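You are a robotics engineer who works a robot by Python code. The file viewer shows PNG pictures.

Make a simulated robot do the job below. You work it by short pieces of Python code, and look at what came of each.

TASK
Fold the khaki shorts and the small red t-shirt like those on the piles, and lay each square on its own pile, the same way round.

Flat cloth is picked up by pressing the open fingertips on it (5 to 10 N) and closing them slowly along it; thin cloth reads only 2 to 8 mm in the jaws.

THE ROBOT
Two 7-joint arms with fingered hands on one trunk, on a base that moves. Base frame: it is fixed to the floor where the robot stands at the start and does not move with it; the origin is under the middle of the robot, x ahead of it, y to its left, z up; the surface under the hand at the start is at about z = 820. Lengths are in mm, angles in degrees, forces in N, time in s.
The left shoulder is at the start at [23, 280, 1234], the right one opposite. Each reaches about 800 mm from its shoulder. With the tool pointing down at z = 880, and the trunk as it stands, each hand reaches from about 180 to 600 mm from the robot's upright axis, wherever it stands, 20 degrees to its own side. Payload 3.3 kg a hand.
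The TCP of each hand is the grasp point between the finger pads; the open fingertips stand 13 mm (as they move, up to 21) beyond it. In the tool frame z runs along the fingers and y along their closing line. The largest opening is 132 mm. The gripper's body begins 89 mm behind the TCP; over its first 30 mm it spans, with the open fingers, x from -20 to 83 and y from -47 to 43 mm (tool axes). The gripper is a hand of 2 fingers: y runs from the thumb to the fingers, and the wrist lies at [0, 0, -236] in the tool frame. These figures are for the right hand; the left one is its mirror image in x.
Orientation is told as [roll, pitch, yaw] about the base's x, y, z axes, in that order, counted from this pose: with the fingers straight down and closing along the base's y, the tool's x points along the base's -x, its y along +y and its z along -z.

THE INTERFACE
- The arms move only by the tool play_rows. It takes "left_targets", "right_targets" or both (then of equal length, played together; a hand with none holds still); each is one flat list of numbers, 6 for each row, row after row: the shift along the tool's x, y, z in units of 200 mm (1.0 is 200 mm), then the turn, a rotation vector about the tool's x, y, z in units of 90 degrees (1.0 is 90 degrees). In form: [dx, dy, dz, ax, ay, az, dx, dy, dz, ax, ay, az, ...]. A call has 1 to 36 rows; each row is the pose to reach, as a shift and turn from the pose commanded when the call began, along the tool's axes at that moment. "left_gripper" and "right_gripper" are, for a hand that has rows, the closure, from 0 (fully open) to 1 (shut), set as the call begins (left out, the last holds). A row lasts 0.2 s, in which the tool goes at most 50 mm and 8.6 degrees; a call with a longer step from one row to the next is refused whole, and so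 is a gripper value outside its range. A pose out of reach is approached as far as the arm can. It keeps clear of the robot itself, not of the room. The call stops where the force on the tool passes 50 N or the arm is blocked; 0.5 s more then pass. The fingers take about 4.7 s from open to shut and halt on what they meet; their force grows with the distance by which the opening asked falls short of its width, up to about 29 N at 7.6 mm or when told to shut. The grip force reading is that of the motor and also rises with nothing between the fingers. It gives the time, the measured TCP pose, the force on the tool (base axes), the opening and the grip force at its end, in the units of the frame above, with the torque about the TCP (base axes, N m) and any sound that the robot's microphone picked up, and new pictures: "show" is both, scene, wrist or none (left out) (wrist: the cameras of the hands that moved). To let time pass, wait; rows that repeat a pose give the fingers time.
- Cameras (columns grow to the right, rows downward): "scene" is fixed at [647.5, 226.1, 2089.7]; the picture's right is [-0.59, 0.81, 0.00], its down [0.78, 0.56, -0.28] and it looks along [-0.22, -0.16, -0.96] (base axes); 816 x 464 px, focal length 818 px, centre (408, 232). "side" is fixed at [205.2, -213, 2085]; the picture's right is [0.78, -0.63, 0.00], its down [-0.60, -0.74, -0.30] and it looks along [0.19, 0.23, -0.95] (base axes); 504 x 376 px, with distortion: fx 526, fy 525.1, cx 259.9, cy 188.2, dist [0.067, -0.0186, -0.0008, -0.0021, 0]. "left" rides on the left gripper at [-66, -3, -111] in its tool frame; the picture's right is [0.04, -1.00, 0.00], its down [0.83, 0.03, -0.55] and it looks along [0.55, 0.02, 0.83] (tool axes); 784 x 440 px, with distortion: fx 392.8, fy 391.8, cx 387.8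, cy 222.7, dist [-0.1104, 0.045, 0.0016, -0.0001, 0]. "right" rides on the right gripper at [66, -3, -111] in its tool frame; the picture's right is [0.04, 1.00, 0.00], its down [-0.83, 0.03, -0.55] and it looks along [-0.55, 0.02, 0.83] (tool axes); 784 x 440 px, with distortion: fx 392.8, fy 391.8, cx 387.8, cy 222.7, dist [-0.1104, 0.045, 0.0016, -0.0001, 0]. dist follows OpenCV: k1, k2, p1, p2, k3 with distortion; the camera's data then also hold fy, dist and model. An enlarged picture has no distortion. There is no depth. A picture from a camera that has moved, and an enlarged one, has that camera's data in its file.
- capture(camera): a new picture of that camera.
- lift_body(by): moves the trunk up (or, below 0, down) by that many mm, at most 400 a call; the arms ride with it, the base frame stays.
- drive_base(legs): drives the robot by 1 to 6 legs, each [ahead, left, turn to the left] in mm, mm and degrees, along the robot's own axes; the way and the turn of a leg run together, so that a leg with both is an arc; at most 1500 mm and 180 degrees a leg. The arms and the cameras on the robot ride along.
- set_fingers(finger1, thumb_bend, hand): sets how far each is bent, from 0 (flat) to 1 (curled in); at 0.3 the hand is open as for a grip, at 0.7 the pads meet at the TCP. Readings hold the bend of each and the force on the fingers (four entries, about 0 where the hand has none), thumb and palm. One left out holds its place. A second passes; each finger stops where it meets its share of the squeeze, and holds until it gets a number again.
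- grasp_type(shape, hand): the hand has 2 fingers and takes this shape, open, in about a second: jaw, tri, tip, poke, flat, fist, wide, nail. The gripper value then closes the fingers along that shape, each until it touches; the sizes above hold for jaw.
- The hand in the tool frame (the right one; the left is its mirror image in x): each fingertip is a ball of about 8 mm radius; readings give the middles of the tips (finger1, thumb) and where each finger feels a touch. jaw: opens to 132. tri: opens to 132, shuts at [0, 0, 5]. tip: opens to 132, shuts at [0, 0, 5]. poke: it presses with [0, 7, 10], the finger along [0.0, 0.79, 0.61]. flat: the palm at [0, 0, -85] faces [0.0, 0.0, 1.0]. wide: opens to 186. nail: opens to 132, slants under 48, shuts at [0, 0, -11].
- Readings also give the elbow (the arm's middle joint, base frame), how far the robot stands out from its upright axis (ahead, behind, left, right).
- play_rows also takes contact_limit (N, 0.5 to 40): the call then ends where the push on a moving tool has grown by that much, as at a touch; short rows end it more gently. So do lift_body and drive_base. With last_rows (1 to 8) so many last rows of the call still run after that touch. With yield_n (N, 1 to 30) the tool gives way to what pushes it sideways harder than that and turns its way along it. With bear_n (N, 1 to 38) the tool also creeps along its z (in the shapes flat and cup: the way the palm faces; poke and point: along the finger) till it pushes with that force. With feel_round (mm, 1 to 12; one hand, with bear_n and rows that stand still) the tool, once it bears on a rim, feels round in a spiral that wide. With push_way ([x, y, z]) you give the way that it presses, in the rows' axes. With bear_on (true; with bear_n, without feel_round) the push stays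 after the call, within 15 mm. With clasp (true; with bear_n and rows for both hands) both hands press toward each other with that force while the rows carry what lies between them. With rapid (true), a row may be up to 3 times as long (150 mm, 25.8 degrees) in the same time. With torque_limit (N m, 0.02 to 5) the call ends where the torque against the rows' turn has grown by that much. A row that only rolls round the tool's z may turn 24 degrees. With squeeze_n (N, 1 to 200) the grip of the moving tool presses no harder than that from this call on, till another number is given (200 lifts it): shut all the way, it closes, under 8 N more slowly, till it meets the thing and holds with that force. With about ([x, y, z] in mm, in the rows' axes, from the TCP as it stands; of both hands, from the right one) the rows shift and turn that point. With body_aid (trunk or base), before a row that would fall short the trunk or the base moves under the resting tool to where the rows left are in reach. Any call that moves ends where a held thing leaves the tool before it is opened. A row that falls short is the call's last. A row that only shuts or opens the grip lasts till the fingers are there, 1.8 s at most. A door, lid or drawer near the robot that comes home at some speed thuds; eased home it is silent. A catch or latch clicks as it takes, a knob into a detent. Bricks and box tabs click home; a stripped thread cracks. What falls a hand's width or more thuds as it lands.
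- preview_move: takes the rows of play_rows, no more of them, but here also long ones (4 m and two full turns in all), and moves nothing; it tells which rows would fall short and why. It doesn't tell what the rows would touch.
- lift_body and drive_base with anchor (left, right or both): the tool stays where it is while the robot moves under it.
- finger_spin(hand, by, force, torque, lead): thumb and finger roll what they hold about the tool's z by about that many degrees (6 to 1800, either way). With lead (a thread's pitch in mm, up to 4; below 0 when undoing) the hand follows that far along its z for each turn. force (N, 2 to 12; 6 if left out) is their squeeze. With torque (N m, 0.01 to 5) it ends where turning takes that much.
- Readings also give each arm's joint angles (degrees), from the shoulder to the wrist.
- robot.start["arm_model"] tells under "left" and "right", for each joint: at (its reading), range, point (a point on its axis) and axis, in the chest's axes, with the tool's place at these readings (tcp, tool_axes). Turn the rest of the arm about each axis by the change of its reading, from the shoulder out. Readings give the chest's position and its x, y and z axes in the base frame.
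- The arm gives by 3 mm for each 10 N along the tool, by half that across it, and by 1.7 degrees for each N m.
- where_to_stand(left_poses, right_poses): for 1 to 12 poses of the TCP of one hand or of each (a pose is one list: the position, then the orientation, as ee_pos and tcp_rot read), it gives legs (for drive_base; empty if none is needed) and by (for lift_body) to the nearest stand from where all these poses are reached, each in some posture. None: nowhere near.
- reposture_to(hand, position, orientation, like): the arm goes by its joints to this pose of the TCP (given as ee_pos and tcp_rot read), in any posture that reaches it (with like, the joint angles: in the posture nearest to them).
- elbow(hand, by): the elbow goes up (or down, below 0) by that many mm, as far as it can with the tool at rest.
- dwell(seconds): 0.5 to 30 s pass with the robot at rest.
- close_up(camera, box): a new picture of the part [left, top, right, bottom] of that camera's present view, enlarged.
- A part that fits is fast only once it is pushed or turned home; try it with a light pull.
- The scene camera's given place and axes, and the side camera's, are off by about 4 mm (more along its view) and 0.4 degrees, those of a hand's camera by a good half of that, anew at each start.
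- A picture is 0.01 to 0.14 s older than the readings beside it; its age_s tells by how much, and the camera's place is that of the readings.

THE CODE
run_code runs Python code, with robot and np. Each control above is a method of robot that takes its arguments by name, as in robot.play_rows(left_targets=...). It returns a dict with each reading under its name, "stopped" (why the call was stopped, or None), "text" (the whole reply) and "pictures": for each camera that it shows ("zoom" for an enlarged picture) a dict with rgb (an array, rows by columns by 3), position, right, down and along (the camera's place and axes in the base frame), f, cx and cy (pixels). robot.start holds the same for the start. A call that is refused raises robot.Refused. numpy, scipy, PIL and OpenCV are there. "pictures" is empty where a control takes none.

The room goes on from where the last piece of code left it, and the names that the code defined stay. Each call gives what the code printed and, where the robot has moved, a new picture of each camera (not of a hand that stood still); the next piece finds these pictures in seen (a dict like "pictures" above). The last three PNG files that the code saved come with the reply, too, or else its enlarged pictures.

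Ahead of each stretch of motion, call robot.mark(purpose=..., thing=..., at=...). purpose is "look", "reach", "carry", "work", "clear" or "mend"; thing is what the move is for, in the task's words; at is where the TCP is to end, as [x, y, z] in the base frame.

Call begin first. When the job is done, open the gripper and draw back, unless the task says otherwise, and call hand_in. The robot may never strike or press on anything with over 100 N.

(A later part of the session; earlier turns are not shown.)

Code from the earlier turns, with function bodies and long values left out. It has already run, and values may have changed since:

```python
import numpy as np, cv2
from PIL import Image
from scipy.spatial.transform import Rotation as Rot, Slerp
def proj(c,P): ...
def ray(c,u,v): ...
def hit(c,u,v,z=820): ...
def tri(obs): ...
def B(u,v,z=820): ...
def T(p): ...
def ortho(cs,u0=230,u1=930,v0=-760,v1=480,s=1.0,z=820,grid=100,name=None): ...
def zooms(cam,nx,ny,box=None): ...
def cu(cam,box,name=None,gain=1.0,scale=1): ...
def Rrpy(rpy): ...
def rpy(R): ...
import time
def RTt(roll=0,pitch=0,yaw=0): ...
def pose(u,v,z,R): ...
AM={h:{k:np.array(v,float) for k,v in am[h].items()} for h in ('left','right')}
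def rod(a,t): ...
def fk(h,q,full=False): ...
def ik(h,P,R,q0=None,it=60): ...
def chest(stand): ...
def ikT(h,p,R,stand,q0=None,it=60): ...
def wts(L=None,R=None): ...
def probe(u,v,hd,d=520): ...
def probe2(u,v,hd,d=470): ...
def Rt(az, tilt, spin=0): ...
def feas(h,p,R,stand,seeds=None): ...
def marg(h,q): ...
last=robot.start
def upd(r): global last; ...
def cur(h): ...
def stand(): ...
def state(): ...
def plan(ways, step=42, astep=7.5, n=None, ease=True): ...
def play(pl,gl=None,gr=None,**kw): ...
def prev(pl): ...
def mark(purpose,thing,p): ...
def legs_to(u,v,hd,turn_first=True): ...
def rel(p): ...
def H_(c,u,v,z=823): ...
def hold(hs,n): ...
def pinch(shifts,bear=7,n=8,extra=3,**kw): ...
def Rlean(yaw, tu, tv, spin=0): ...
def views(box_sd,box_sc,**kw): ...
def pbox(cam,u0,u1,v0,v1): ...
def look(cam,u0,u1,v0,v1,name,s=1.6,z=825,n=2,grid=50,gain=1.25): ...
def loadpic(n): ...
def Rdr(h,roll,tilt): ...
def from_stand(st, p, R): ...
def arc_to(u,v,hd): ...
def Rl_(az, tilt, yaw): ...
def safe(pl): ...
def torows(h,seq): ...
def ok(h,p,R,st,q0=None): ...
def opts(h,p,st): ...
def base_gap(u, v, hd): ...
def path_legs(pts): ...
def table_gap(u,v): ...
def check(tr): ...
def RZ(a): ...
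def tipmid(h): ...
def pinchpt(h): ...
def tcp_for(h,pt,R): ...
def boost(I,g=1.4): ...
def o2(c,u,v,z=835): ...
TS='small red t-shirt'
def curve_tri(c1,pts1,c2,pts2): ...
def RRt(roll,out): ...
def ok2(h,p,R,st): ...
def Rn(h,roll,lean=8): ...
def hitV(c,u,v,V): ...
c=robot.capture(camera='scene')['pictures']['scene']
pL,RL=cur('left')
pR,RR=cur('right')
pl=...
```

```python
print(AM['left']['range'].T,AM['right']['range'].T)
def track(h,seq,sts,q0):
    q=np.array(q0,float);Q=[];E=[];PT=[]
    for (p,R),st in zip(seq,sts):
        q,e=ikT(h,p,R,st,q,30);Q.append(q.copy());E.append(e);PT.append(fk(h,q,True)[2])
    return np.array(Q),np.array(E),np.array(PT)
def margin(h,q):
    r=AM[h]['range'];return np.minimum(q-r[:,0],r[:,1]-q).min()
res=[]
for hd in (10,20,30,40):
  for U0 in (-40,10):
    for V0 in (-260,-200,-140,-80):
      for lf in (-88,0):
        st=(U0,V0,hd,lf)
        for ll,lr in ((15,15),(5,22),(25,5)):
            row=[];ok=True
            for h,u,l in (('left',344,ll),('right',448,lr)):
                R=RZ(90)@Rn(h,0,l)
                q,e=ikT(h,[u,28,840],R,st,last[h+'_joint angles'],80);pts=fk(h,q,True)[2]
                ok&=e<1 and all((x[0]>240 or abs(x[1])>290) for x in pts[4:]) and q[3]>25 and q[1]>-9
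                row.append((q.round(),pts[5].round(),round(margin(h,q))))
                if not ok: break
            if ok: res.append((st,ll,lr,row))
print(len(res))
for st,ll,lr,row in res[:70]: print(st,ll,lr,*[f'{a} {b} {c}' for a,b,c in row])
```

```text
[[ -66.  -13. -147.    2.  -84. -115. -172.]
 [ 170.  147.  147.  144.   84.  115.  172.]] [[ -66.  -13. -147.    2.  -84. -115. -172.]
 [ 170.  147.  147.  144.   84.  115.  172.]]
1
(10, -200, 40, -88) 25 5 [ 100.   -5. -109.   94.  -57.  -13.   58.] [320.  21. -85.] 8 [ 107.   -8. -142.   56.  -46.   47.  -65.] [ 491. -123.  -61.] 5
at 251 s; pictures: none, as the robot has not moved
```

```python
def ikm(h,p,R,st,q0,it=40):
    # IK that also keeps away from the joint limits (null-space)
    c,Rc=chest(st);P=Rc.T@(np.array(p,float)-c);Rg=Rc.T@R
    m=AM[h];lo,hi=m['range'][:,0],m['range'][:,1];q=np.array(q0,float)
    for k in range(it):
        p_,r,pts,axs=fk(h,q,True)
        e=np.r_[P-p_,200*Rot.from_matrix(Rg@r.T).as_rotvec()]
        J=np.vstack([np.cross(axs,p_-pts).T,200*axs.T])
        Jp=J.T@np.linalg.inv(J@J.T+8**2*np.eye(6))
        g=np.maximum(0,25-(q-lo))-np.maximum(0,25-(hi-q))
        N=np.eye(7)-np.linalg.pinv(J)@J
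        dq=np.degrees(Jp@e)+(0.5*N@g if k<it-5 else 0)
        mx=np.abs(dq).max()
        if mx>12:dq*=12/mx
        q=np.clip(q+dq,lo,hi)
    p_,r,pts,axs=fk(h,q,True)
    return q,np.linalg.norm(np.r_[P-p_,200*Rot.from_matrix(Rg@r.T).as_rotvec()]),pts
t0=time.time()
res=[]
for hd in (15,30,45):
  for U0 in (-30,20):
    for V0 in (-300,-240,-180,-120):
        st=(U0,V0,hd,-88)
        for ll,lr in ((15,15),(25,5)):
            row=[]
            for h,u,l in (('left',344,ll),('right',448,lr)):
                R=RZ(90)@Rn(h,0,l)
                q,e,pts=ikm(h,[u,28,840],R,st,last[h+'_joint angles'],30)
                row.append((q.round(),pts[5].round(),round(margin(h,q)),round(e)))
            if max(row[0][3],row[1][3])<3: print(st,ll,lr,*[f'{a} {b} m{c}' for a,b,c,e in row])
print(time.time()-t0)
```

```text
(-30, -120, 30, -88) 25 5 [  99.  -12. -106.   88.  -64.  -15.   70.] [306. -12. -85.] m1 [ 102.  -11. -136.   41.  -62.   47.  -91.] [ 499. -124.  -60.] m2
(20, -120, 30, -88) 15 15 [ 105.  -12. -108.   93.  -64.   -2.   76.] [296.  -6. -71.] m1 [ 102.   -9. -133.   47.  -61.   53.  -88.] [ 491. -119.  -68.] m4
(20, -120, 30, -88) 25 5 [ 103.  -10. -108.  104.  -65.  -18.   83.] [262.  13. -86.] m3 [ 105.   -5. -124.   62.  -63.   34.  -80.] [456. -99. -61.] m8
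(20, -240, 45, -88) 15 15 [ 100.  -10. -107.   75.  -63.    4.   42.] [369.   1. -70.] m3 [ 100.   -9. -147.   36.  -45.   65.  -69.] [ 529. -158.  -67.] m0
(20, -240, 45, -88) 25 5 [  95.   -1. -102.   89.  -61.  -14.   44.] [342.  28. -85.] m12 [ 101.   -9. -133.   42.  -63.   44.  -77.] [ 500. -130.  -60.] m4
(20, -180, 45, -88) 25 5 [  95.  -10. -102.   90.  -63.  -16.   53.] [300. -14. -85.] m3 [ 107.    8. -124.   73.  -62.   28.  -68.] [ 458. -173.  -61.] m21
0.8051068782806396
at 251 s; pictures: none, as the robot has not moved
```

```python
def ev(st,ll,lr,dy=0,z=840,uL=344,uR=448,vv=28):
    row=[]
    for h,u,l in (('left',uL,ll),('right',uR,lr)):
        R=RZ(90-dy)@Rn(h,0,l)
        q,e,pts=ikm(h,[u,vv,z],R,st,last[h+'_joint angles'],30)
        row.append((q.round(),pts[5].round(),round(margin(h,q)),round(e)))
    return row
rng=np.random.default_rng(0);res=[];t0=time.time()
while time.time()-t0<25:
    st=(round(rng.uniform(-40,30)),round(rng.uniform(-300,-100)),round(rng.uniform(25,65)),round(rng.uniform(-220,60)))
    ll=round(rng.uniform(15,35));lr=round(rng.uniform(28,36))-ll
    row=ev(st,ll,lr)
    if max(row[0][3],row[1][3])<2: res.append((min(row[0][2],row[1][2]),st,ll,lr,row))
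res.sort(key=lambda x:-x[0])
for m,st,ll,lr,row in res[:25]: print(m,st,ll,lr,base_gap(*st[:3]),*[f'{a} {b} m{c}' for a,b,c,e in row])
```

```text
13 (22, -231, 49, -9) 33 0 198 [  76.   -0. -101.   86.  -47.  -32.   24.] [ 318.   21. -180.] m13 [  93.    1. -124.   56.  -62.   20.  -72.] [ 470. -154. -139.] m14
12 (27, -226, 47, -54) 32 -3 202 [  85.    1. -101.   94.  -55.  -29.   38.] [ 312.   30. -133.] m14 [ 101.   -1. -124.   63.  -64.   21.  -66.] [ 459. -128.  -95.] m12
12 (20, -147, 38, 41) 32 -1 265 [  64.   -1. -100.   88.  -50.  -49.   32.] [ 261.   13. -229.] m12 [  86.   -1. -120.   59.  -61.   10.  -79.] [ 438. -126. -190.] m12
12 (15, -229, 49, 2) 34 0 205 [  73.   -1. -101.   83.  -44.  -33.   20.] [ 319.   17. -193.] m12 [  91.    1. -123.   53.  -62.   19.  -74.] [ 474. -161. -150.] m14
12 (30, -263, 52, -90) 30 6 165 [  91.   -1. -100.   88.  -55.  -16.   33.] [344.  22. -92.] m12 [ 103.    1. -127.   53.  -64.   37.  -72.] [ 496. -172.  -59.] m14
12 (23, -203, 44, -88) 34 -4 226 [  90.    1. -100.  101.  -60.  -31.   50.] [ 291.   32. -104.] m14 [ 107.   -1. -124.   69.  -64.   23.  -65.] [ 448. -120.  -61.] m12
12 (21, -238, 49, -118) 32 -2 194 [ 95.  -1. -99.  94. -58. -19.  43.] [324.  22. -69.] m12 [ 110.    0. -127.   65.  -65.   30.  -66.] [ 469. -144.  -30.] m13
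11 (12, -267, 53, -120) 33 1 174 [ 94.  -2. -99.  85. -54. -14.  32.] [352.  12. -68.] m11 [ 108.    1. -129.   56.  -66.   36.  -71.] [ 494. -177.  -28.] m14
11 (30, -156, 39, 37) 29 2 265 [  66.   -2. -100.   88.  -55.  -45.   37.] [ 268.   15. -219.] m11 [  86.   -1. -121.   57.  -61.   14.  -78.] [ 443. -128. -186.] m12
10 (11, -228, 48, -66) 31 2 210 [ 86.  -3. -99.  87. -56. -24.  36.] [ 326.   11. -119.] m10 [ 101.    1. -126.   58.  -64.   29.  -73.] [ 482. -162.  -82.] m14
10 (26, -180, 43, -100) 33 -3 243 [  94.   -3. -101.  103.  -62.  -28.   60.] [275.  20. -90.] m10 [ 110.    3. -124.   77.  -63.   23.  -62.] [ 435. -130.  -49.] m16
10 (9, -188, 44, 52) 31 -3 247 [  64.   -3. -100.   77.  -44.  -39.   18.] [ 301.    5. -237.] m10 [  84.   -1. -121.   51.  -61.   10.  -79.] [ 453. -143. -201.] m12
10 (7, -257, 52, -215) 34 1 187 [110.  -2. -97.  89. -57.  -4.  42.] [343.  11.  24.] m11 [ 121.   -2. -137.   55.  -67.   52.  -73.] [ 490. -178.   67.] m10
10 (3, -242, 48, -144) 33 -4 206 [ 99.  -1. -98.  92. -58. -15.  43.] [336.  20. -45.] m12 [ 112.   -3. -130.   58.  -67.   35.  -71.] [ 480. -141.   -5.] m10
9 (10, -220, 45, -164) 34 -4 221 [104.   1. -98. 100. -60. -17.  54.] [311.  30. -27.] m14 [ 116.   -4. -129.   63.  -66.   36.  -69.] [ 466. -126.   15.] m9
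9 (4, -190, 41, -15) 34 -3 253 [  76.    1. -100.   92.  -52.  -40.   37.] [ 296.   25. -177.] m14 [  93.   -4. -124.   54.  -63.   18.  -77.] [ 464. -121. -134.] m9
9 (1, -213, 49, -23) 35 -3 226 [ 75.  -4. -98.  83. -48. -33.  24.] [ 314.   -1. -171.] m9 [  96.    6. -124.   65.  -63.   16.  -69.] [ 462. -173. -126.] m19
9 (29, -299, 56, -99) 29 1 136 [  93.   -4. -100.   77.  -54.   -8.   24.] [377.  14. -80.] m9 [ 104.   -2. -130.   49.  -66.   37.  -70.] [ 501. -171.  -49.] m11
9 (10, -186, 45, 8) 31 1 246 [ 71.  -4. -98.  83. -52. -37.  28.] [ 298.   -1. -193.] m9 [  91.    4. -122.   61.  -61.   16.  -75.] [ 460. -164. -156.] m17
9 (8, -199, 43, 22) 33 -3 241 [  70.    0. -101.   85.  -45.  -39.   25.] [ 303.   22. -211.] m13 [  87.   -4. -123.   49.  -63.   15.  -79.] [ 463. -128. -171.] m9
9 (19, -273, 52, -65) 28 2 167 [  88.   -4. -100.   78.  -55.  -14.   27.] [ 364.   14. -113.] m9 [  99.   -4. -129.   45.  -65.   35.  -74.] [ 501. -162.  -83.] m9
9 (2, -162, 41, 39) 32 4 275 [ 64.  -4. -98.  81. -47. -43.  24.] [ 285.   -1. -227.] m9 [  85.    0. -123.   48.  -60.   20.  -85.] [ 470. -163. -188.] m13
8 (-18, -225, 45, -88) 31 -2 237 [ 90.  -4. -98.  83. -58. -21.  38.] [343.   6. -96.] m9 [ 102.   -5. -130.   47.  -66.   34.  -79.] [ 496. -148.  -60.] m8
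8 (18, -147, 35, -213) 28 3 261 [ 123.   -5. -101.  107.  -61.   -1.   80.] [268.  17.  33.] m8 [ 124.   -5. -129.   65.  -64.   49.  -75.] [ 454. -113.   64.] m8
8 (-6, -166, 40, -207) 34 -2 279 [116.  -5. -99. 102. -61. -10.  69.] [284.   6.  15.] m8 [ 123.   -1. -129.   68.  -66.   42.  -73.] [ 457. -141.   58.] m12
at 251 s; pictures: none, as the robot has not moved
```

```python
stA=(15,-205,45,-88); LL,LR=32,0
def RP(h,roll=0,yaw=90,l=None): return RZ(yaw)@Rn(h,roll,(LL if h=='left' else LR) if l is None else l)
def pv(ways):
    t=robot.preview_move(**{h+'_targets':torows(h,s) for h,s in ways.items()})['text'];return t[:400]
UL,UR,VP=345,447,28
stB=(-90,-530,0,-88)
def seqs(stB,r0=25,r1=50,zc=1065):
    W={}
    for h,u,vf in (('left',UL,-539),('right',UR,-641)):
        s=[from_stand(stA,[u,VP,900],RP(h)),from_stand(stA,[u,VP,840],RP(h)),from_stand(stA,[u,VP,940],RP(h)),from_stand(stA,[u,VP,1040],RP(h))]
        s+=[from_stand(stB,[495,vf,zc],RP(h,r0,0)),from_stand(stB,[410,vf,960],RP(h,(r0+r1)/2,0)),from_stand(stB,[320,vf,885],RP(h,r1,0)),from_stand(stB,[270,vf,895],RP(h,r1,0))]
        W[h]=s
    return W
W=seqs(stB)
for k in range(1,9):
    pl=plan({h:s[:k] for h,s in W.items()}); print(k,len(pl['left']),safe(pl))
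legs,tr=path_legs([stA[:3]]);print(legs);check(tr)
for h in W:
    q=last[h+'_joint angles']
    for p,R in W[h]:
        q,e,pts=ikm(h,p,R,stand(),q,30);print(h,q.round(),round(e),pts[5].round(),round(margin(h,q)))
```

```text
1 9 True
2 12 True
3 14 True
4 17 True
5 25 True
6 29 True
32 rows: right hand would fall short: row 32 (row 32: the arm would meet the robot's body; short by 10.0 mm and 1.0 degrees; another posture of the arm reaches the last pose; with body_aid the robot looks for a place from which the rows are in reach)
left fingertips at the last pose, as now bent (base frame): [[416.0, 184.0, 863.0], [445.0, 197.0, 900.0]]
right fingertips at the last pose, as now bent (base frame): [[455.0, 93.0, 863.0], [484.0, 105.0, 901.0]]
7 32 False
34 rows: right hand would fall short: row 32, 33, 34 (row 32: the arm would meet the robot's body; short by 9.0 mm and 1.0 degrees; the last pose is in reach with the trunk moved by 50.0 mm; with body_aid the robot looks for a place from which the rows are in reach)
left fingertips at the last pose, as now bent (base frame): [[370.0, 165.0, 873.0], [399.0, 177.0, 910.0]]
right fingertips at the last pose, as now bent (base frame): [[409.0, 74.0, 874.0], [438.0, 86.0, 911.0]]
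8 34 False
[[-127.83882270679047, -194.70612775236592, 44.599999999999994]]
[54. 13.  2.] 102 219
[ 32. -28.  10.] 138 241
[ 18. -72.  19.] 183 255
[  10. -118.   28.] 233 263
[   9. -165.   37.] 273 264
left [103.  -3. -99.  99. -61. -17.  56.] 0 [303.  17. -39.] 10
left [ 89.  -2. -98.  95. -61. -27.  46.] 0 [304.  17. -99.] 11
left [110.  -2. -99. 100. -61. -10.  59.] 0 [302.  17.   1.] 11
left [127.  -1. -97.  97. -60.   7.  61.] 0 [300.  17. 101.] 12
left [ 120.    1. -119.   54.  -36.   34.  -19.] 0 [491. 113. 111.] 14
left [ 113.   15. -117.  102.  -30.  -15.  -15.] 0 [371. 113. -19.] 28
left [  98.   14. -122.  123.  -20.  -58.  -26.] 0 [ 251.  113. -127.] 21
left [  94.    7. -109.  132.  -62.  -67.    9.] 0 [ 201.  113. -118.] 12
right [ 115.    1. -127.   68.  -65.   35.  -68.] 0 [ 463. -144.   -0.] 14
right [ 106.    1. -125.   66.  -64.   27.  -69.] 0 [ 464. -143.  -60.] 14
right [ 120.   -0. -128.   67.  -65.   41.  -69.] 0 [ 462. -144.   40.] 13
right [ 133.   -7. -140.   59.  -65.   63.  -74.] 0 [ 460. -144.  140.] 6
right [ 126.  -11. -132.   43.  -64.   38.  -31.] 0 [ 475. -114.  143.] 2
right [ 125.    6. -120.  105.  -62.  -11.    7.] 0 [ 348. -114.    9.] 19
right [ 114.  -13. -127.  128.  -84.  -38.   61.] 15 [ 229. -120. -102.] 0
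right [ 119.  -13. -125.  140.  -84.  -31.   87.] 87 [ 202. -143.  -82.] 0
at 251 s; pictures: scene, side
```

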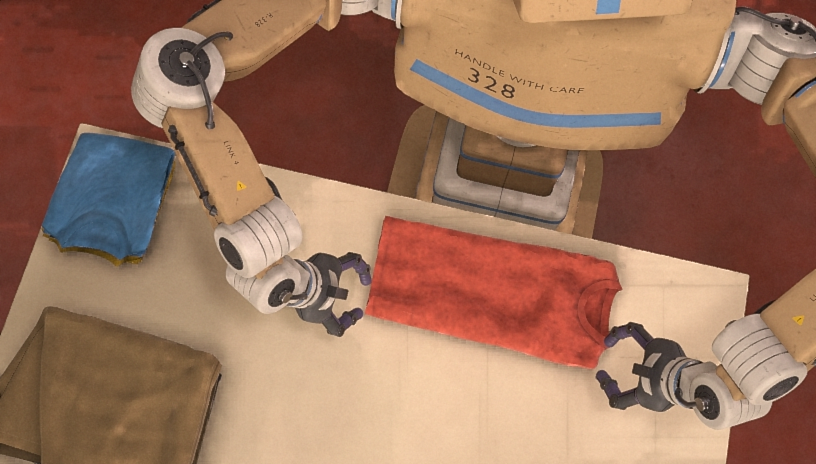

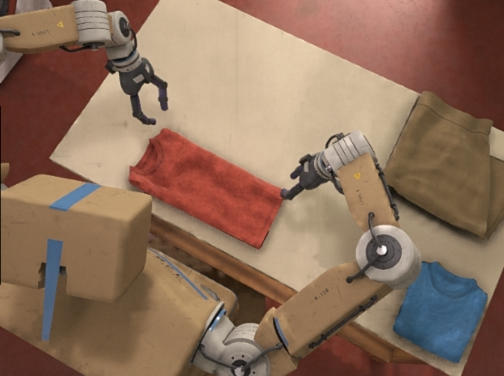

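```python
state()
def seqs(stB,r0=35,r1=48,zc=1060,lf=(28,6),u0=495):
    W={}
    for i,(h,u,vf) in enumerate((('left',UL,-539),('right',UR,-641))):
        s=[from_stand(stA,[u,VP,900],RP(h)),from_stand(stA,[u,VP,840],RP(h)),from_stand(stA,[u,VP,940],RP(h)),from_stand(stA,[u,VP,1030],RP(h))]
        s+=[from_stand(stB,[u0,vf,zc],RP(h,r0,0,lf[i])),from_stand(stB,[410,vf,960],RP(h,(r0+r1)/2,0,lf[i])),from_stand(stB,[320,vf,885],RP(h,r1,0,lf[i])),from_stand(stB,[280,vf,900],RP(h,r1-8,0,lf[i]))]
        W[h]=s
    return W
for stB in [(-120,-540,0,-88),(-140,-540,0,-88),(-160,-540,0,-88)]:
    W=seqs(stB); print(stB,[safe(plan({h:s[:k] for h,s in W.items()})) for k in (5,7,8)])
    for h in W:
        q=last[h+'_joint angles'];o=[]
        for p,R in W[h]:
            q,e,pts=ikm(h,p,R,stand(),q,30);o.append((round(e),int(pts[5][0]),round(margin(h,q))))
        print(h,o[4:])
```

```text
t 250.7 stop None stand [ 56.7  18.2   0.4 -88. ]
  left [475.2 202.7 929.2] z [-0.19 -0.41 -0.89] y [-0.98  0.    0.21] F [0.1 0.3 0.2] gap 33.0 grip 0.1 tips [[-0.2, 24.6, 5.0], [-0.5, -25.4, 5.7]] q [ 118.   30. -122.   86.  -54.   46.  -24.]
  right [ 470.5 -159.   927.5] z [-0.18  0.4  -0.9 ] y [-0.98  0.    0.2 ] F [-0.1  0.   0.4] gap 31.4 grip 0.1 tips [[0.3, 23.7, 6.0], [-0.4, -24.9, 4.7]] q [ 117.   31. -118.   89.  -58.   42.  -23.]
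(-120, -540, 0, -88) [True, True, True]
left [(0, 485, 15), (0, 384, 26), (0, 279, 25), (0, 259, 20)]
right [(0, 470, 13), (0, 366, 25), (0, 259, 11), (0, 242, 12)]
(-140, -540, 0, -88) [True, True, True]
left [(0, 505, 10), (0, 404, 25), (0, 299, 25), (0, 279, 24)]
right [(0, 490, 9), (0, 386, 25), (0, 279, 15), (0, 262, 15)]
(-160, -540, 0, -88) [True, True, True]
left [(0, 525, 4), (0, 424, 24), (0, 319, 25), (0, 299, 27)]
right [(0, 510, 2), (0, 406, 25), (0, 299, 19), (0, 282, 18)]
at 251 s; pictures: scene, side
```

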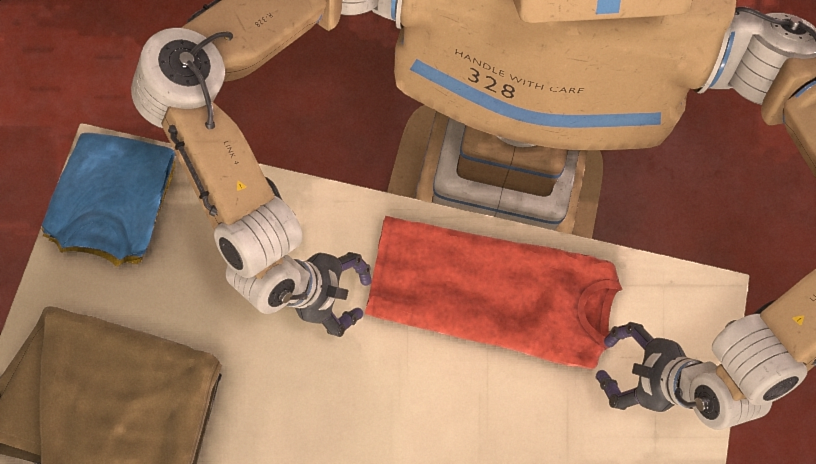

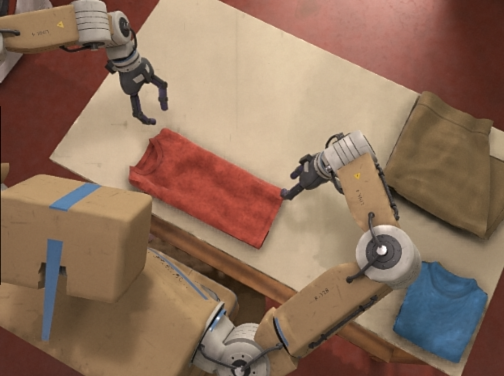

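```python
stB=(-135,-540,0,-88)
BLU_sc=look('scene',250,540,-730,-440,'blue_sc.png',s=3,z=862,n=1,grid=25)
BLU_sd=look('side',250,540,-730,-440,'blue_sd.png',s=3,z=862,n=1,grid=25)
mark('reach',TS,[UL,VP,880])
r=upd(robot.drive_base(legs=arc_to(*stA[:3])));state()
if not r['stopped']:
    pl=plan({'left':[([UL-25,VP+50,915],RP('left',0,78,30)),([UL-8,VP,868],RP('left'))],'right':[([UR,VP-15,915],RP('right',0,78,6)),([UR,VP,868],RP('right'))]},step=35)
    if safe(pl): r=play(pl,gl=0.65,gr=0.65);state()
```

```text
t 253.2 stop None stand [  10.5 -208.9   45.2  -88.1]
  left [181.8 219.5 928.4] z [ 0.15 -0.43 -0.89] y [-0.7  -0.69  0.21] F [-0.6  0.2  0.2] gap 33.0 grip 0.1 tips [[-0.2, 24.6, 5.0], [-0.5, -25.4, 5.7]] q [ 118.   30. -122.   86.  -54.   46.  -24.]
  right [433. -40. 927.] z [-0.42  0.15 -0.9 ] y [-0.69 -0.69  0.21] F [-0.1  0.1  0.1] gap 31.4 grip 0.0 tips [[0.3, 23.7, 6.0], [-0.4, -24.9, 4.7]] q [ 117.   31. -118.   88.  -58.   43.  -23.]
t 256.1 stop None stand [  10.4 -208.8   45.2  -87.9]
  left [337.9  28.4 868.2] z [ 0.53 -0.   -0.85] y [-0. -1.  0.] F [-0.5  0.1  0.3] gap 46.9 grip 0.1 tips [[0.7, 31.0, 5.2], [0.0, -32.3, 5.1]] q [ 104.   -3. -106.  103.  -55.  -20.   58.]
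  right [447.2  27.1 868.9] z [ 0. -0. -1.] y [-0. -1.  0.] F [-0.  -0.1  0.3] gap 45.2 grip 0.0 tips [[0.2, 31.1, 6.1], [-0.2, -32.2, 5.1]] q [ 115.    2. -130.   73.  -58.   32.  -62.]
at 256 s; pictures: scene, right, left, side, blue_sc.png, blue_sd.png
```

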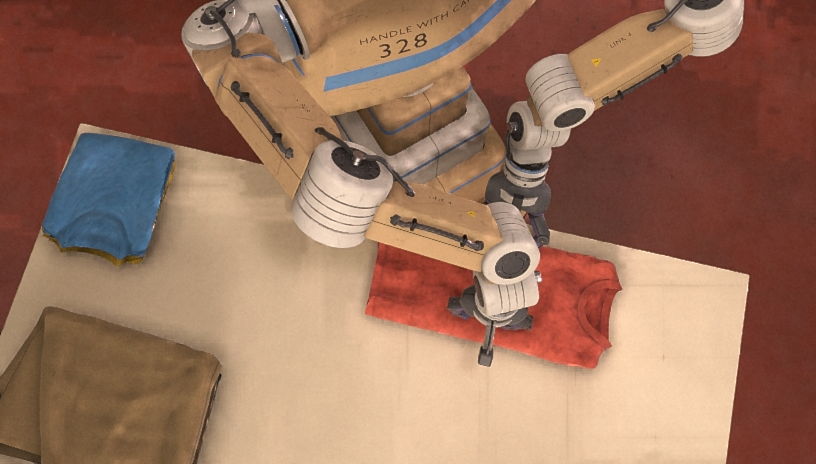

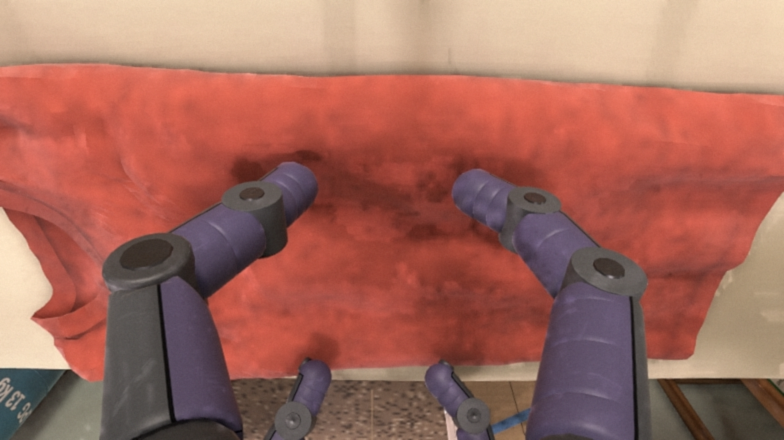

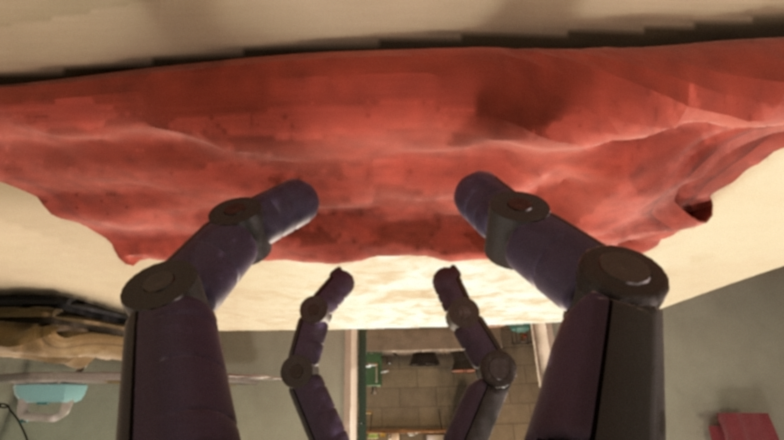

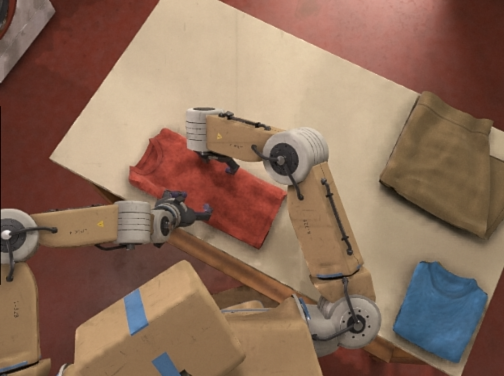

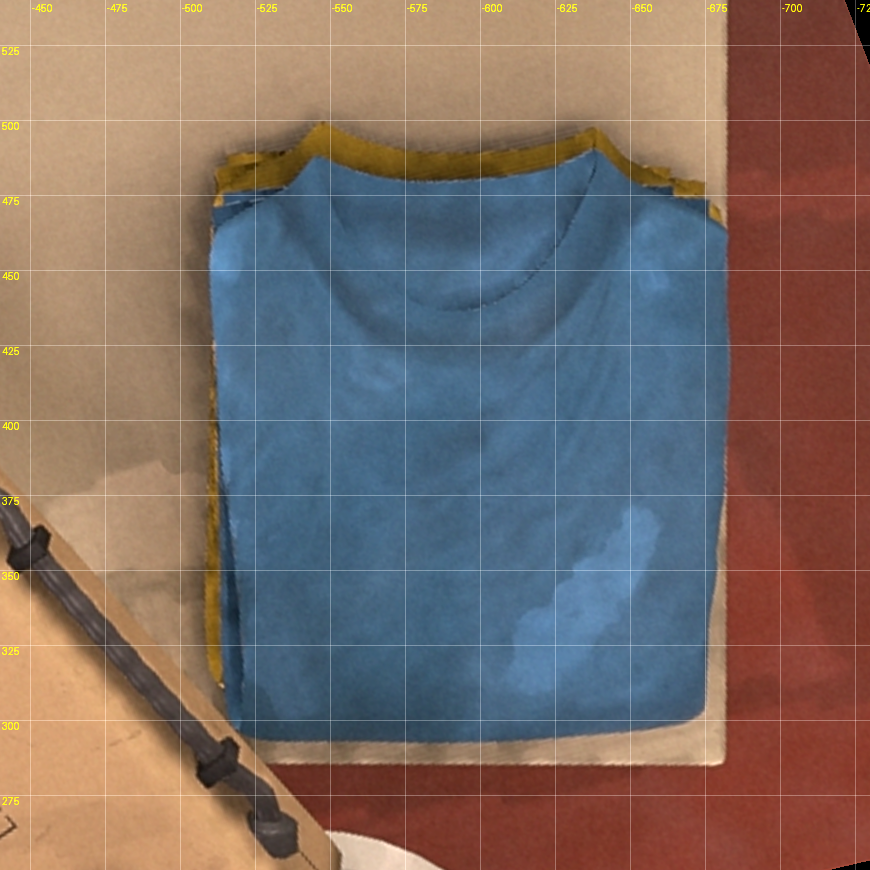

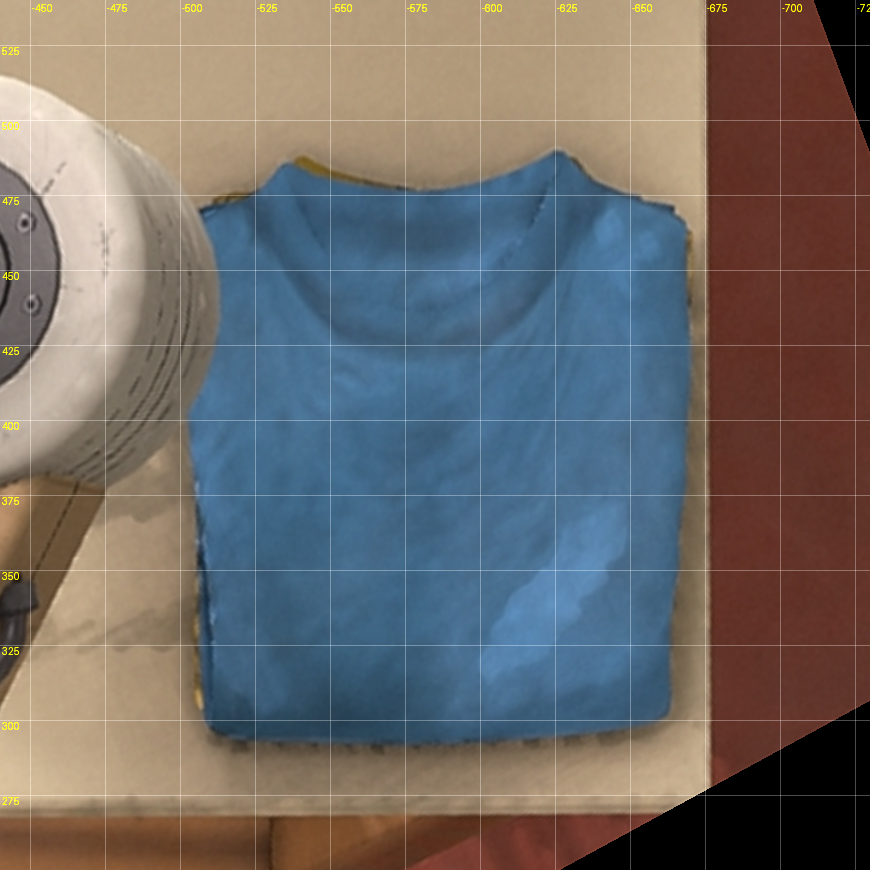

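```python
cR=seen['right'];cL=seen['left']
for z in (825,832):
    print(z,'hem near',H_(cR,694,357,z),'hem mid',H_(cR,735,264,z),'hem',H_(cR,783,192,z),'tip near',H_(cR,31,318,z),'far edge',H_(cR,385,75,z),'near edge',H_(cR,385,366,z),'L near edge',H_(cL,385,51,z))
X,e=tri([(cR,31,318),(cL,712,203)]);print(T(X),e)
I=ortho([cR],280,520,-200,260,2,830,25);I.save('a.png')
```

```text
825 hem near [ 310.5 -182.6  825. ] hem mid [ 390.1 -166.   825. ] hem [ 435.1 -165.   825. ] tip near [333.5 238.9 825. ] far edge [478.3  28.6 825. ] near edge [300.9  22.6 825. ] L near edge [314.4  30.2 825. ]
832 hem near [ 319.6 -173.   832. ] hem mid [ 395.6 -157.2  832. ] hem [ 438.6 -156.2  832. ] tip near [341.6 229.4 832. ] far edge [479.8  28.6 832. ] near edge [310.4  22.9 832. ] L near edge [308.2  30.3 832. ]
[379.59919385 181.69363512 857.87579624] [array([ 18.3, -11.2]), array([14.9, 11.6])]
at 256 s; pictures: a.png
```

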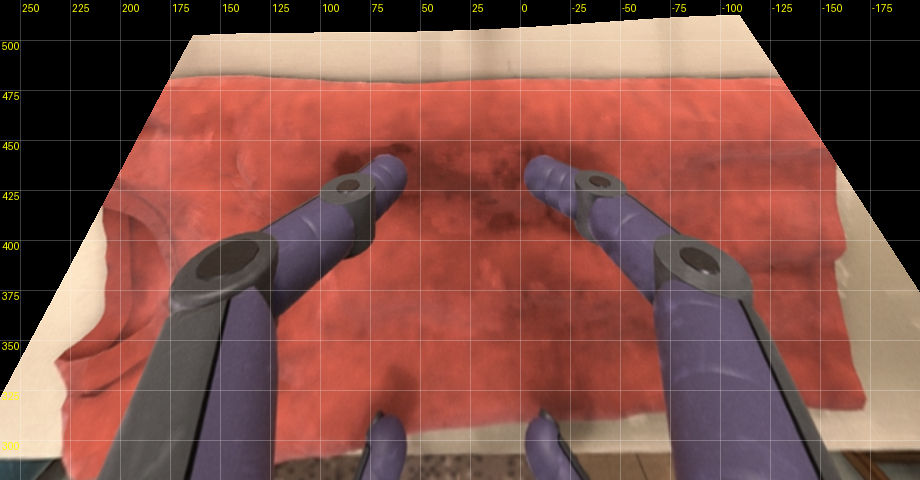

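```python
mark('reach',TS,[392,28,838])
pl=plan({'left':[([337,27,843],RP('left'))],'right':[([447,28,844],RP('right'))]},step=14)
r=play(pl);state()
r=play(hold(['left','right'],6),bear_n=7.5);state()
if not r['stopped']:
    mark('work',TS,[392,28,838])
    r=pinch({'left':[0,0,0],'right':[0,0,0]},bear=7.5,n=8,extra=4);state()
```

```text
t 257.2 stop None stand [  10.5 -208.7   45.2  -87.5]
  left [336.8  27.  843.5] z [ 0.53 -0.   -0.85] y [-0. -1.  0.] F [-0.2  0.3  0.3] gap 46.9 grip 0.0 tips [[0.7, 31.0, 5.2], [0.0, -32.3, 5.1]] q [ 101.   -3. -108.  102.  -53.  -23.   57.]
  right [446.5  28.6 843.6] z [-0.    0.01 -1.  ] y [ 0.   -1.   -0.01] F [-0.2 -0.1  0.1] gap 45.2 grip 0.0 tips [[0.2, 31.1, 6.1], [-0.2, -32.2, 5.1]] q [ 110.    2. -127.   72.  -60.   28.  -64.]
t 258.7 stop None stand [  10.4 -208.8   45.2  -87.4]
  left [341.1  26.3 836.3] z [ 0.53 -0.   -0.85] y [-0. -1. -0.] F [-1.9  0.5  6.4] gap 46.2 grip 0.0 tips [[0.7, 31.0, 5.2], [0.0, -32.3, 5.1]] q [  99.   -4. -109.  100.  -52.  -24.   55.]
  right [447.1  28.6 837. ] z [-0.    0.01 -1.  ] y [ 0.   -1.   -0.01] F [-0.2 -0.2  6.3] gap 46.9 grip 0.1 tips [[0.4, 30.9, 4.8], [-0.2, -32.2, 5.1]] q [ 109.    2. -128.   71.  -59.   27.  -64.]
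t 263.5 stop None stand [  10.5 -208.7   45.2  -87.5]
  left [343.2  27.  835.2] z [ 0.53 -0.   -0.85] y [-0. -1.  0.] F [-1.1  0.1  7.1] gap 10.6 grip 28.6 tips [[-0.3, 18.8, 3.7], [0.0, -2.3, 2.6]] q [  99.   -4. -109.   99.  -52.  -24.   54.]
  right [446.9  29.2 836. ] z [-0.    0.01 -1.  ] y [ 0.   -1.   -0.01] F [-0.6 -0.1  6.4] gap 9.6 grip 28.7 tips [[-0.6, 18.9, 2.5], [0.2, -1.6, 3.3]] q [ 109.    2. -128.   70.  -59.   27.  -64.]
at 264 s; pictures: scene, right, left, side
```

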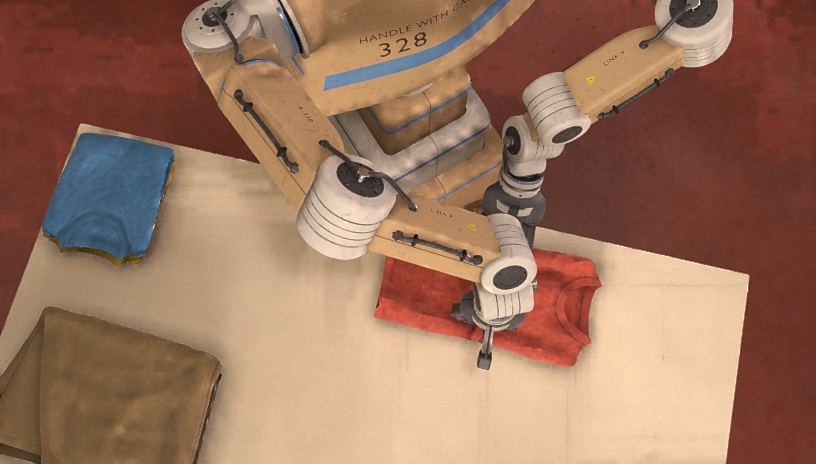

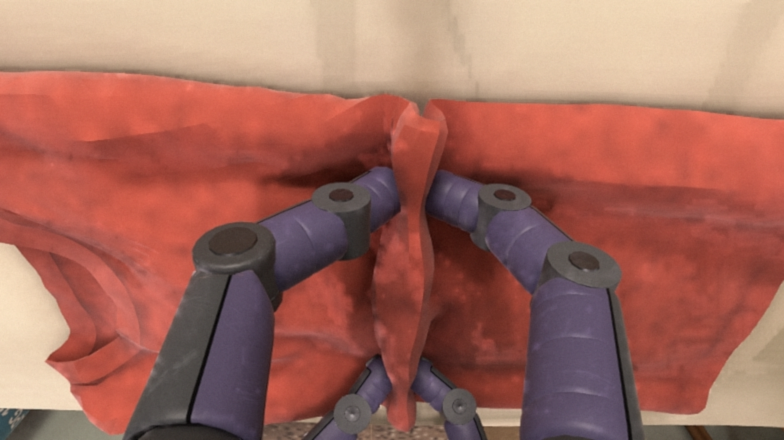

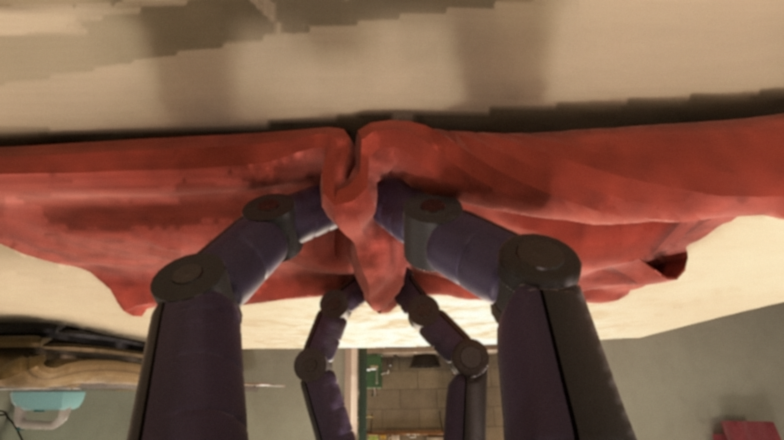

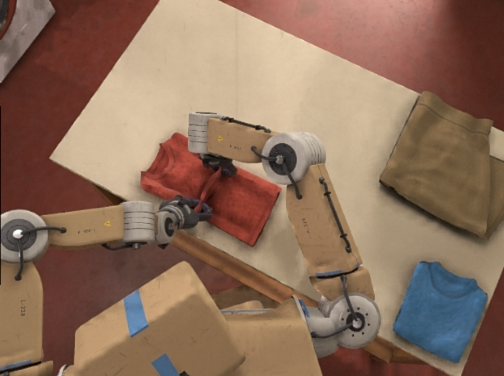

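```python
aL,aR=pinchpt('left'),pinchpt('right');mid=(aL+aR)/2;DD=np.linalg.norm((aL-aR)[:2]);print(aL,aR,DD)
def pair(c,yaw,roll,ll,lr,d=None):
    d=DD if d is None else d
    e=RZ(yaw)@np.array([0,d/2,0]);c=np.array(c,float)
    return {'left':tcp_for('left',c+e,RP('left',roll,yaw,ll)),'right':tcp_for('right',c-e,RP('right',roll,yaw,lr))}
def ways(L): return {h:[x[h] for x in L] for h in ('left','right')}
hd=stand()[2]
cB,_=from_stand(stB,[490,-590,1062],np.eye(3));print(cB)
L=[pair(mid+[0,0,60],90,0,32,0),pair(mid+[0,0,120],90,0,32,0),pair([mid[0],mid[1],1005],90,0,32,0)]
m1=np.array([mid[0],mid[1],1005])
for f,z in ((0.2,1038),(0.45,1055),(0.72,1061),(1,1062)):
    c=m1+(cB-m1)*f;c[2]=z
    L.append(pair(c,90+(hd-90)*f,35*f,32-4*f,6*f))
pl=plan(ways(L),step=22,astep=4.5);print(len(pl['left']))
if safe(pl):
    mark('carry',TS,cB)
    r=play(pl);state()
```

```text
[344.75904942  18.78211983 832.47894489] [446.71244055  20.57041147 833.05510222] 101.96907350235652
[ 486.34456474  199.54284496 1062.        ]
22
t 268.9 stop None stand [  10.5 -208.7   45.2  -88.4]
  left [ 453.   238.6 1066.7] z [ 0.69  0.04 -0.73] y [-0.58 -0.58 -0.58] F [-0.2  0.2  0.3] gap 10.2 grip 29.0 tips [[-0.3, 18.8, 3.7], [0.0, -2.3, 2.6]] q [ 121.    2. -116.   57.  -40.   21.  -26.]
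  right [ 526.3  167.5 1066.5] z [ 0.33  0.48 -0.82] y [-0.58 -0.58 -0.57] F [ 0.1 -0.1  0. ] gap 9.6 grip 28.4 tips [[0.4, 17.3, 3.4], [0.2, -1.6, 3.3]] q [ 123.   -1. -113.   52.  -64.   14.  -33.]
at 269 s; pictures: scene, right, left, side
```

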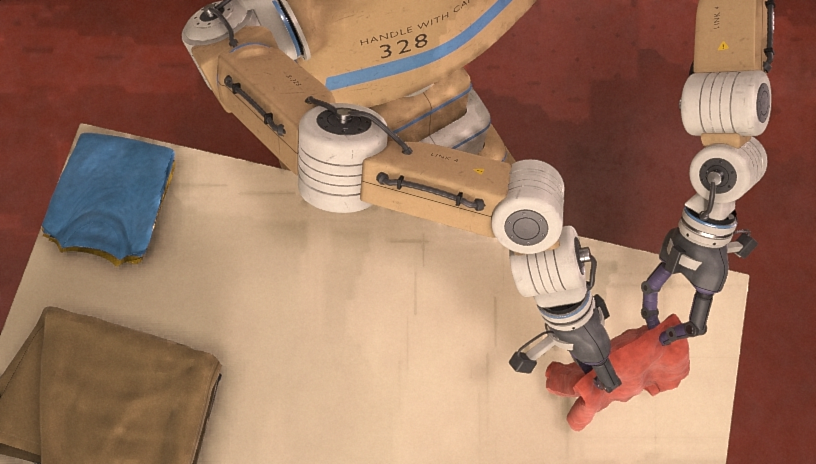

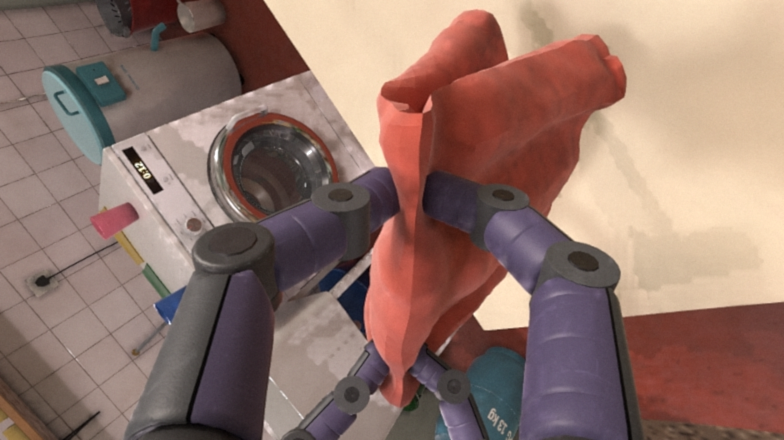

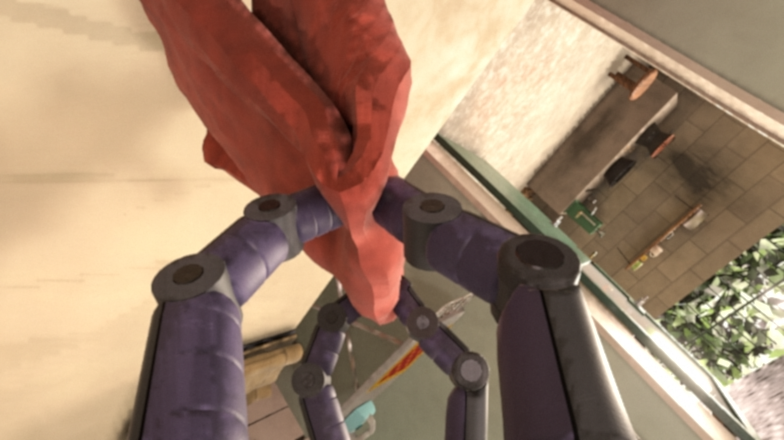

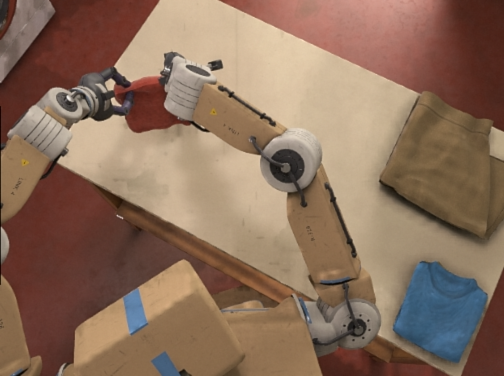

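```python
h1=cu('scene',[510,290,730,450],'a.png',1.2)
h2=cu('side',[90,50,230,150],'b.png',1.4)
h3=cu('right',[340,0,660,240],'c.png',1.1)
print(h1['rgb'].shape,h2['rgb'].shape,h3['rgb'].shape)
HR=seen['right'];HL=seen['left']
```

```text
(464, 816, 3) (376, 504, 3) (443, 784, 3)
at 270 s; pictures: a.png, b.png, c.png
```

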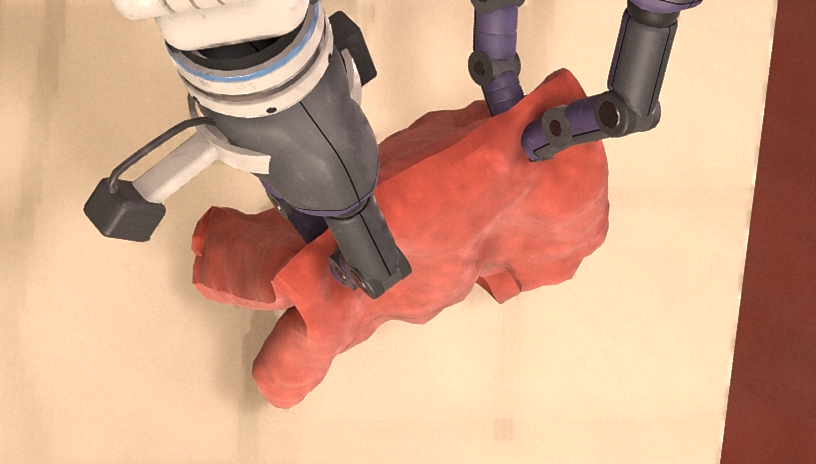

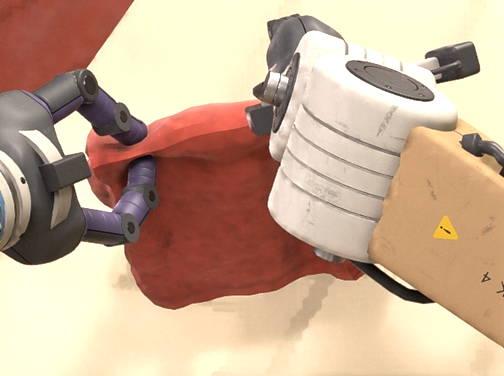

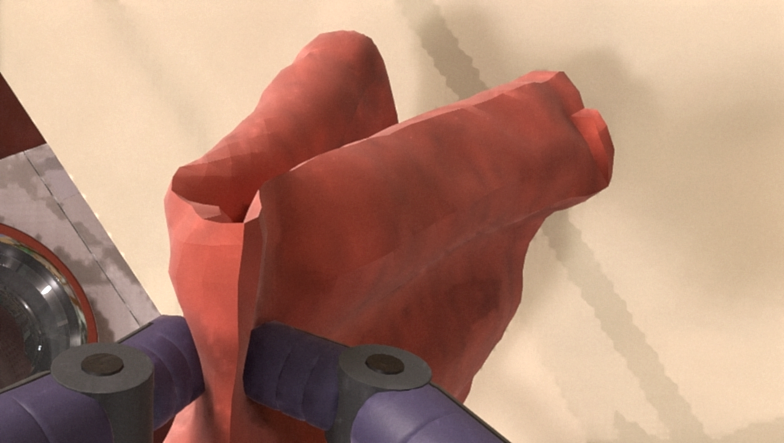

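```python
def rel(p):
    u,v,h,_=stand();c=(pinchpt('left')+pinchpt('right'))/2
    return (RZ(-h)@(np.array(p)-c)).round(1)
for nm,obs in {'hem R notch':[(h1,205,247),(h3,580,110)],'hem R far':[(h1,213,208),(h3,608,185)],'hem R near':[(h1,197,290),(h3,548,72)],'ridge R':[(h1,273,277),(h3,243,224)],'hem R side':[(h1,213,208),(h2,362,275)]}.items():
    X,e=tri(obs);print(nm,T(X).round(),rel(T(X)),e)
for z in (885,900,915):
    print(z,'collar tip',rel(H_(h1,503,302,z)),'shoulder R',rel(H_(h1,282,405,z)),rel(H_(h3,345,32,z)),'shoulder L',rel(H_(h1,600,245,z)),'hem L',rel(H_(h2,170,308,z)),'hem mid',rel(H_(h2,260,292,z)))
```

```text
hem R notch [518. 126. 912.] [ -29.4  -73.7 -147.3] [array([-2.2,  2.4]), array([-1.3,  5.8])]
hem R far [497. 127. 917.] [ -43.9  -58.7 -142. ] [array([-0. , -1.3]), array([-1.8, -1.8])]
hem R near [535. 131. 893.] [ -14.3  -81.9 -166.2] [array([ 3.3, -1.8]), array([ 2.5, -6.5])]
ridge R [ 544.  136. 1065.] [ -4.4 -85.2   5.7] [array([ 0.7, -0.9]), array([-0.8, -3.5])]
hem R side [496. 128. 906.] [ -43.5  -56.9 -153.4] [array([-0.4,  0.3]), array([-0.4, -0.1])]
885 collar tip [  71.6   44.2 -174.4] shoulder R [  54.1  -78.5 -174.4] [  59.8  -79.9 -174.4] shoulder L [  74.7  102.5 -174.4] hem L [ -20.    74.2 -174.4] hem mid [ -25.9   12.8 -174.4]
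900 collar tip [  70.3   39.8 -159.4] shoulder R [  53.1  -81.4 -159.4] [  53.5  -82.6 -159.4] shoulder L [  73.3   97.3 -159.4] hem L [ -27.4   72.6 -159.4] hem mid [ -33.2   11.9 -159.4]
915 collar tip [  69.    35.4 -144.4] shoulder R [  52.   -84.3 -144.4] [  47.2  -85.4 -144.4] shoulder L [  72.1   92.2 -144.4] hem L [ -34.7   70.8 -144.4] hem mid [ -40.4   11.  -144.4]
at 270 s; pictures: none, as the robot has not moved
```

```python
u,v,h,_=stand();c=(pinchpt('left')+pinchpt('right'))/2;cr=RZ(-h)@(c-[u,v,0]);print(cr)
for pts in ([(-135,-540,0)],[(-120,-350,22),(-135,-540,0)]):
    legs,tr=path_legs(pts);print(legs)
    for x in list(tr[::6])+[tr[-1]]:
        f=lambda d:(np.array([x[0],x[1],0])+RZ(x[2])@(cr+d))[:2].round()
        print(np.round(x),base_gap(*x),'pinch',f([0,0,0]),'shoulderR',f([58,-82,0]),'L',f([75,95,0]))
zq=look('scene',520,720,-560,-280,'a.png',s=3,z=870,n=1,grid=25)
zq2=look('side',520,720,-560,-280,'b.png',s=3,z=870,n=1,grid=25)
```

```text
[ 624.975774    -50.4951528  1059.42886559]
[[-268.52246070045646, -256.5507061807778, -45.2]]
[  10. -218.   44.] 224 pinch [494. 180.] shoulderR [593. 162.] L [482. 301.]
[   5. -273.   37.] 192 pinch [533.  65.] shoulderR [628.  35.] L [535. 186.]
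[  -7. -328.   31.] 145 pinch [557. -54.] shoulderR [648. -95.] L [573.  66.]
[ -26. -380.   24.] 97 pinch [ 567. -175.] shoulderR [ 653. -227.] L [597. -58.]
[ -50. -430.   17.] 65 pinch [ 563. -297.] shoulderR [ 642. -358.] L [ 607. -184.]
[ -80. -477.   10.] 76 pinch [ 544. -417.] shoulderR [ 616. -487.] L [ 601. -310.]
[-115. -520.    3.] 120 pinch [ 511. -534.] shoulderR [ 574. -612.] L [ 581. -434.]
[-135. -540.   -0.] 145 pinch [ 490. -591.] shoulderR [ 548. -673.] L [ 565. -496.]
[[-188.1438898324593, -45.79723763734124, -23.200000000000003], [-51.29263337736899, -184.78006553625113, -22.0]]
[   8. -213.   45.] 228 pinch [488. 190.] shoulderR [587. 173.] L [475. 311.]
[  -8. -237.   41.] 225 pinch [496. 136.] shoulderR [593. 112.] L [490. 257.]
[ -26. -260.   38.] 219 pinch [500.  82.] shoulderR [596.  52.] L [501. 203.]
[ -44. -282.   34.] 209 pinch [501.  27.] shoulderR [595.  -8.] L [510. 148.]
[ -64. -303.   31.] 197 pinch [499. -28.] shoulderR [590. -69.] L [515.  92.]
[ -86. -323.   27.] 186 pinch [493. -82.] shoulderR [ 582. -128.] L [516.  37.]
[-108. -341.   24.] 179 pinch [ 484. -136.] shoulderR [ 570. -188.] L [514. -19.]
[-119. -364.   20.] 164 pinch [ 485. -194.] shoulderR [ 568. -251.] L [522. -79.]
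[-117. -393.   17.] 141 pinch [ 495. -258.] shoulderR [ 575. -319.] L [ 539. -145.]
[-117. -422.   14.] 126 pinch [ 502. -322.] shoulderR [ 578. -388.] L [ 552. -212.]
[-119. -450.   10.] 119 pinch [ 505. -387.] shoulderR [ 577. -457.] L [ 562. -280.]
[-122. -479.    7.] 122 pinch [ 504. -451.] shoulderR [ 572. -526.] L [ 567. -348.]
[-127. -507.    4.] 131 pinch [ 500. -516.] shoulderR [ 563. -594.] L [ 568. -416.]
[-134. -535.    1.] 143 pinch [ 492. -580.] shoulderR [ 550. -661.] L [ 566. -484.]
[-135. -540.    0.] 145 pinch [ 490. -590.] shoulderR [ 548. -672.] L [ 565. -495.]
at 270 s; pictures: a.png, b.png
```

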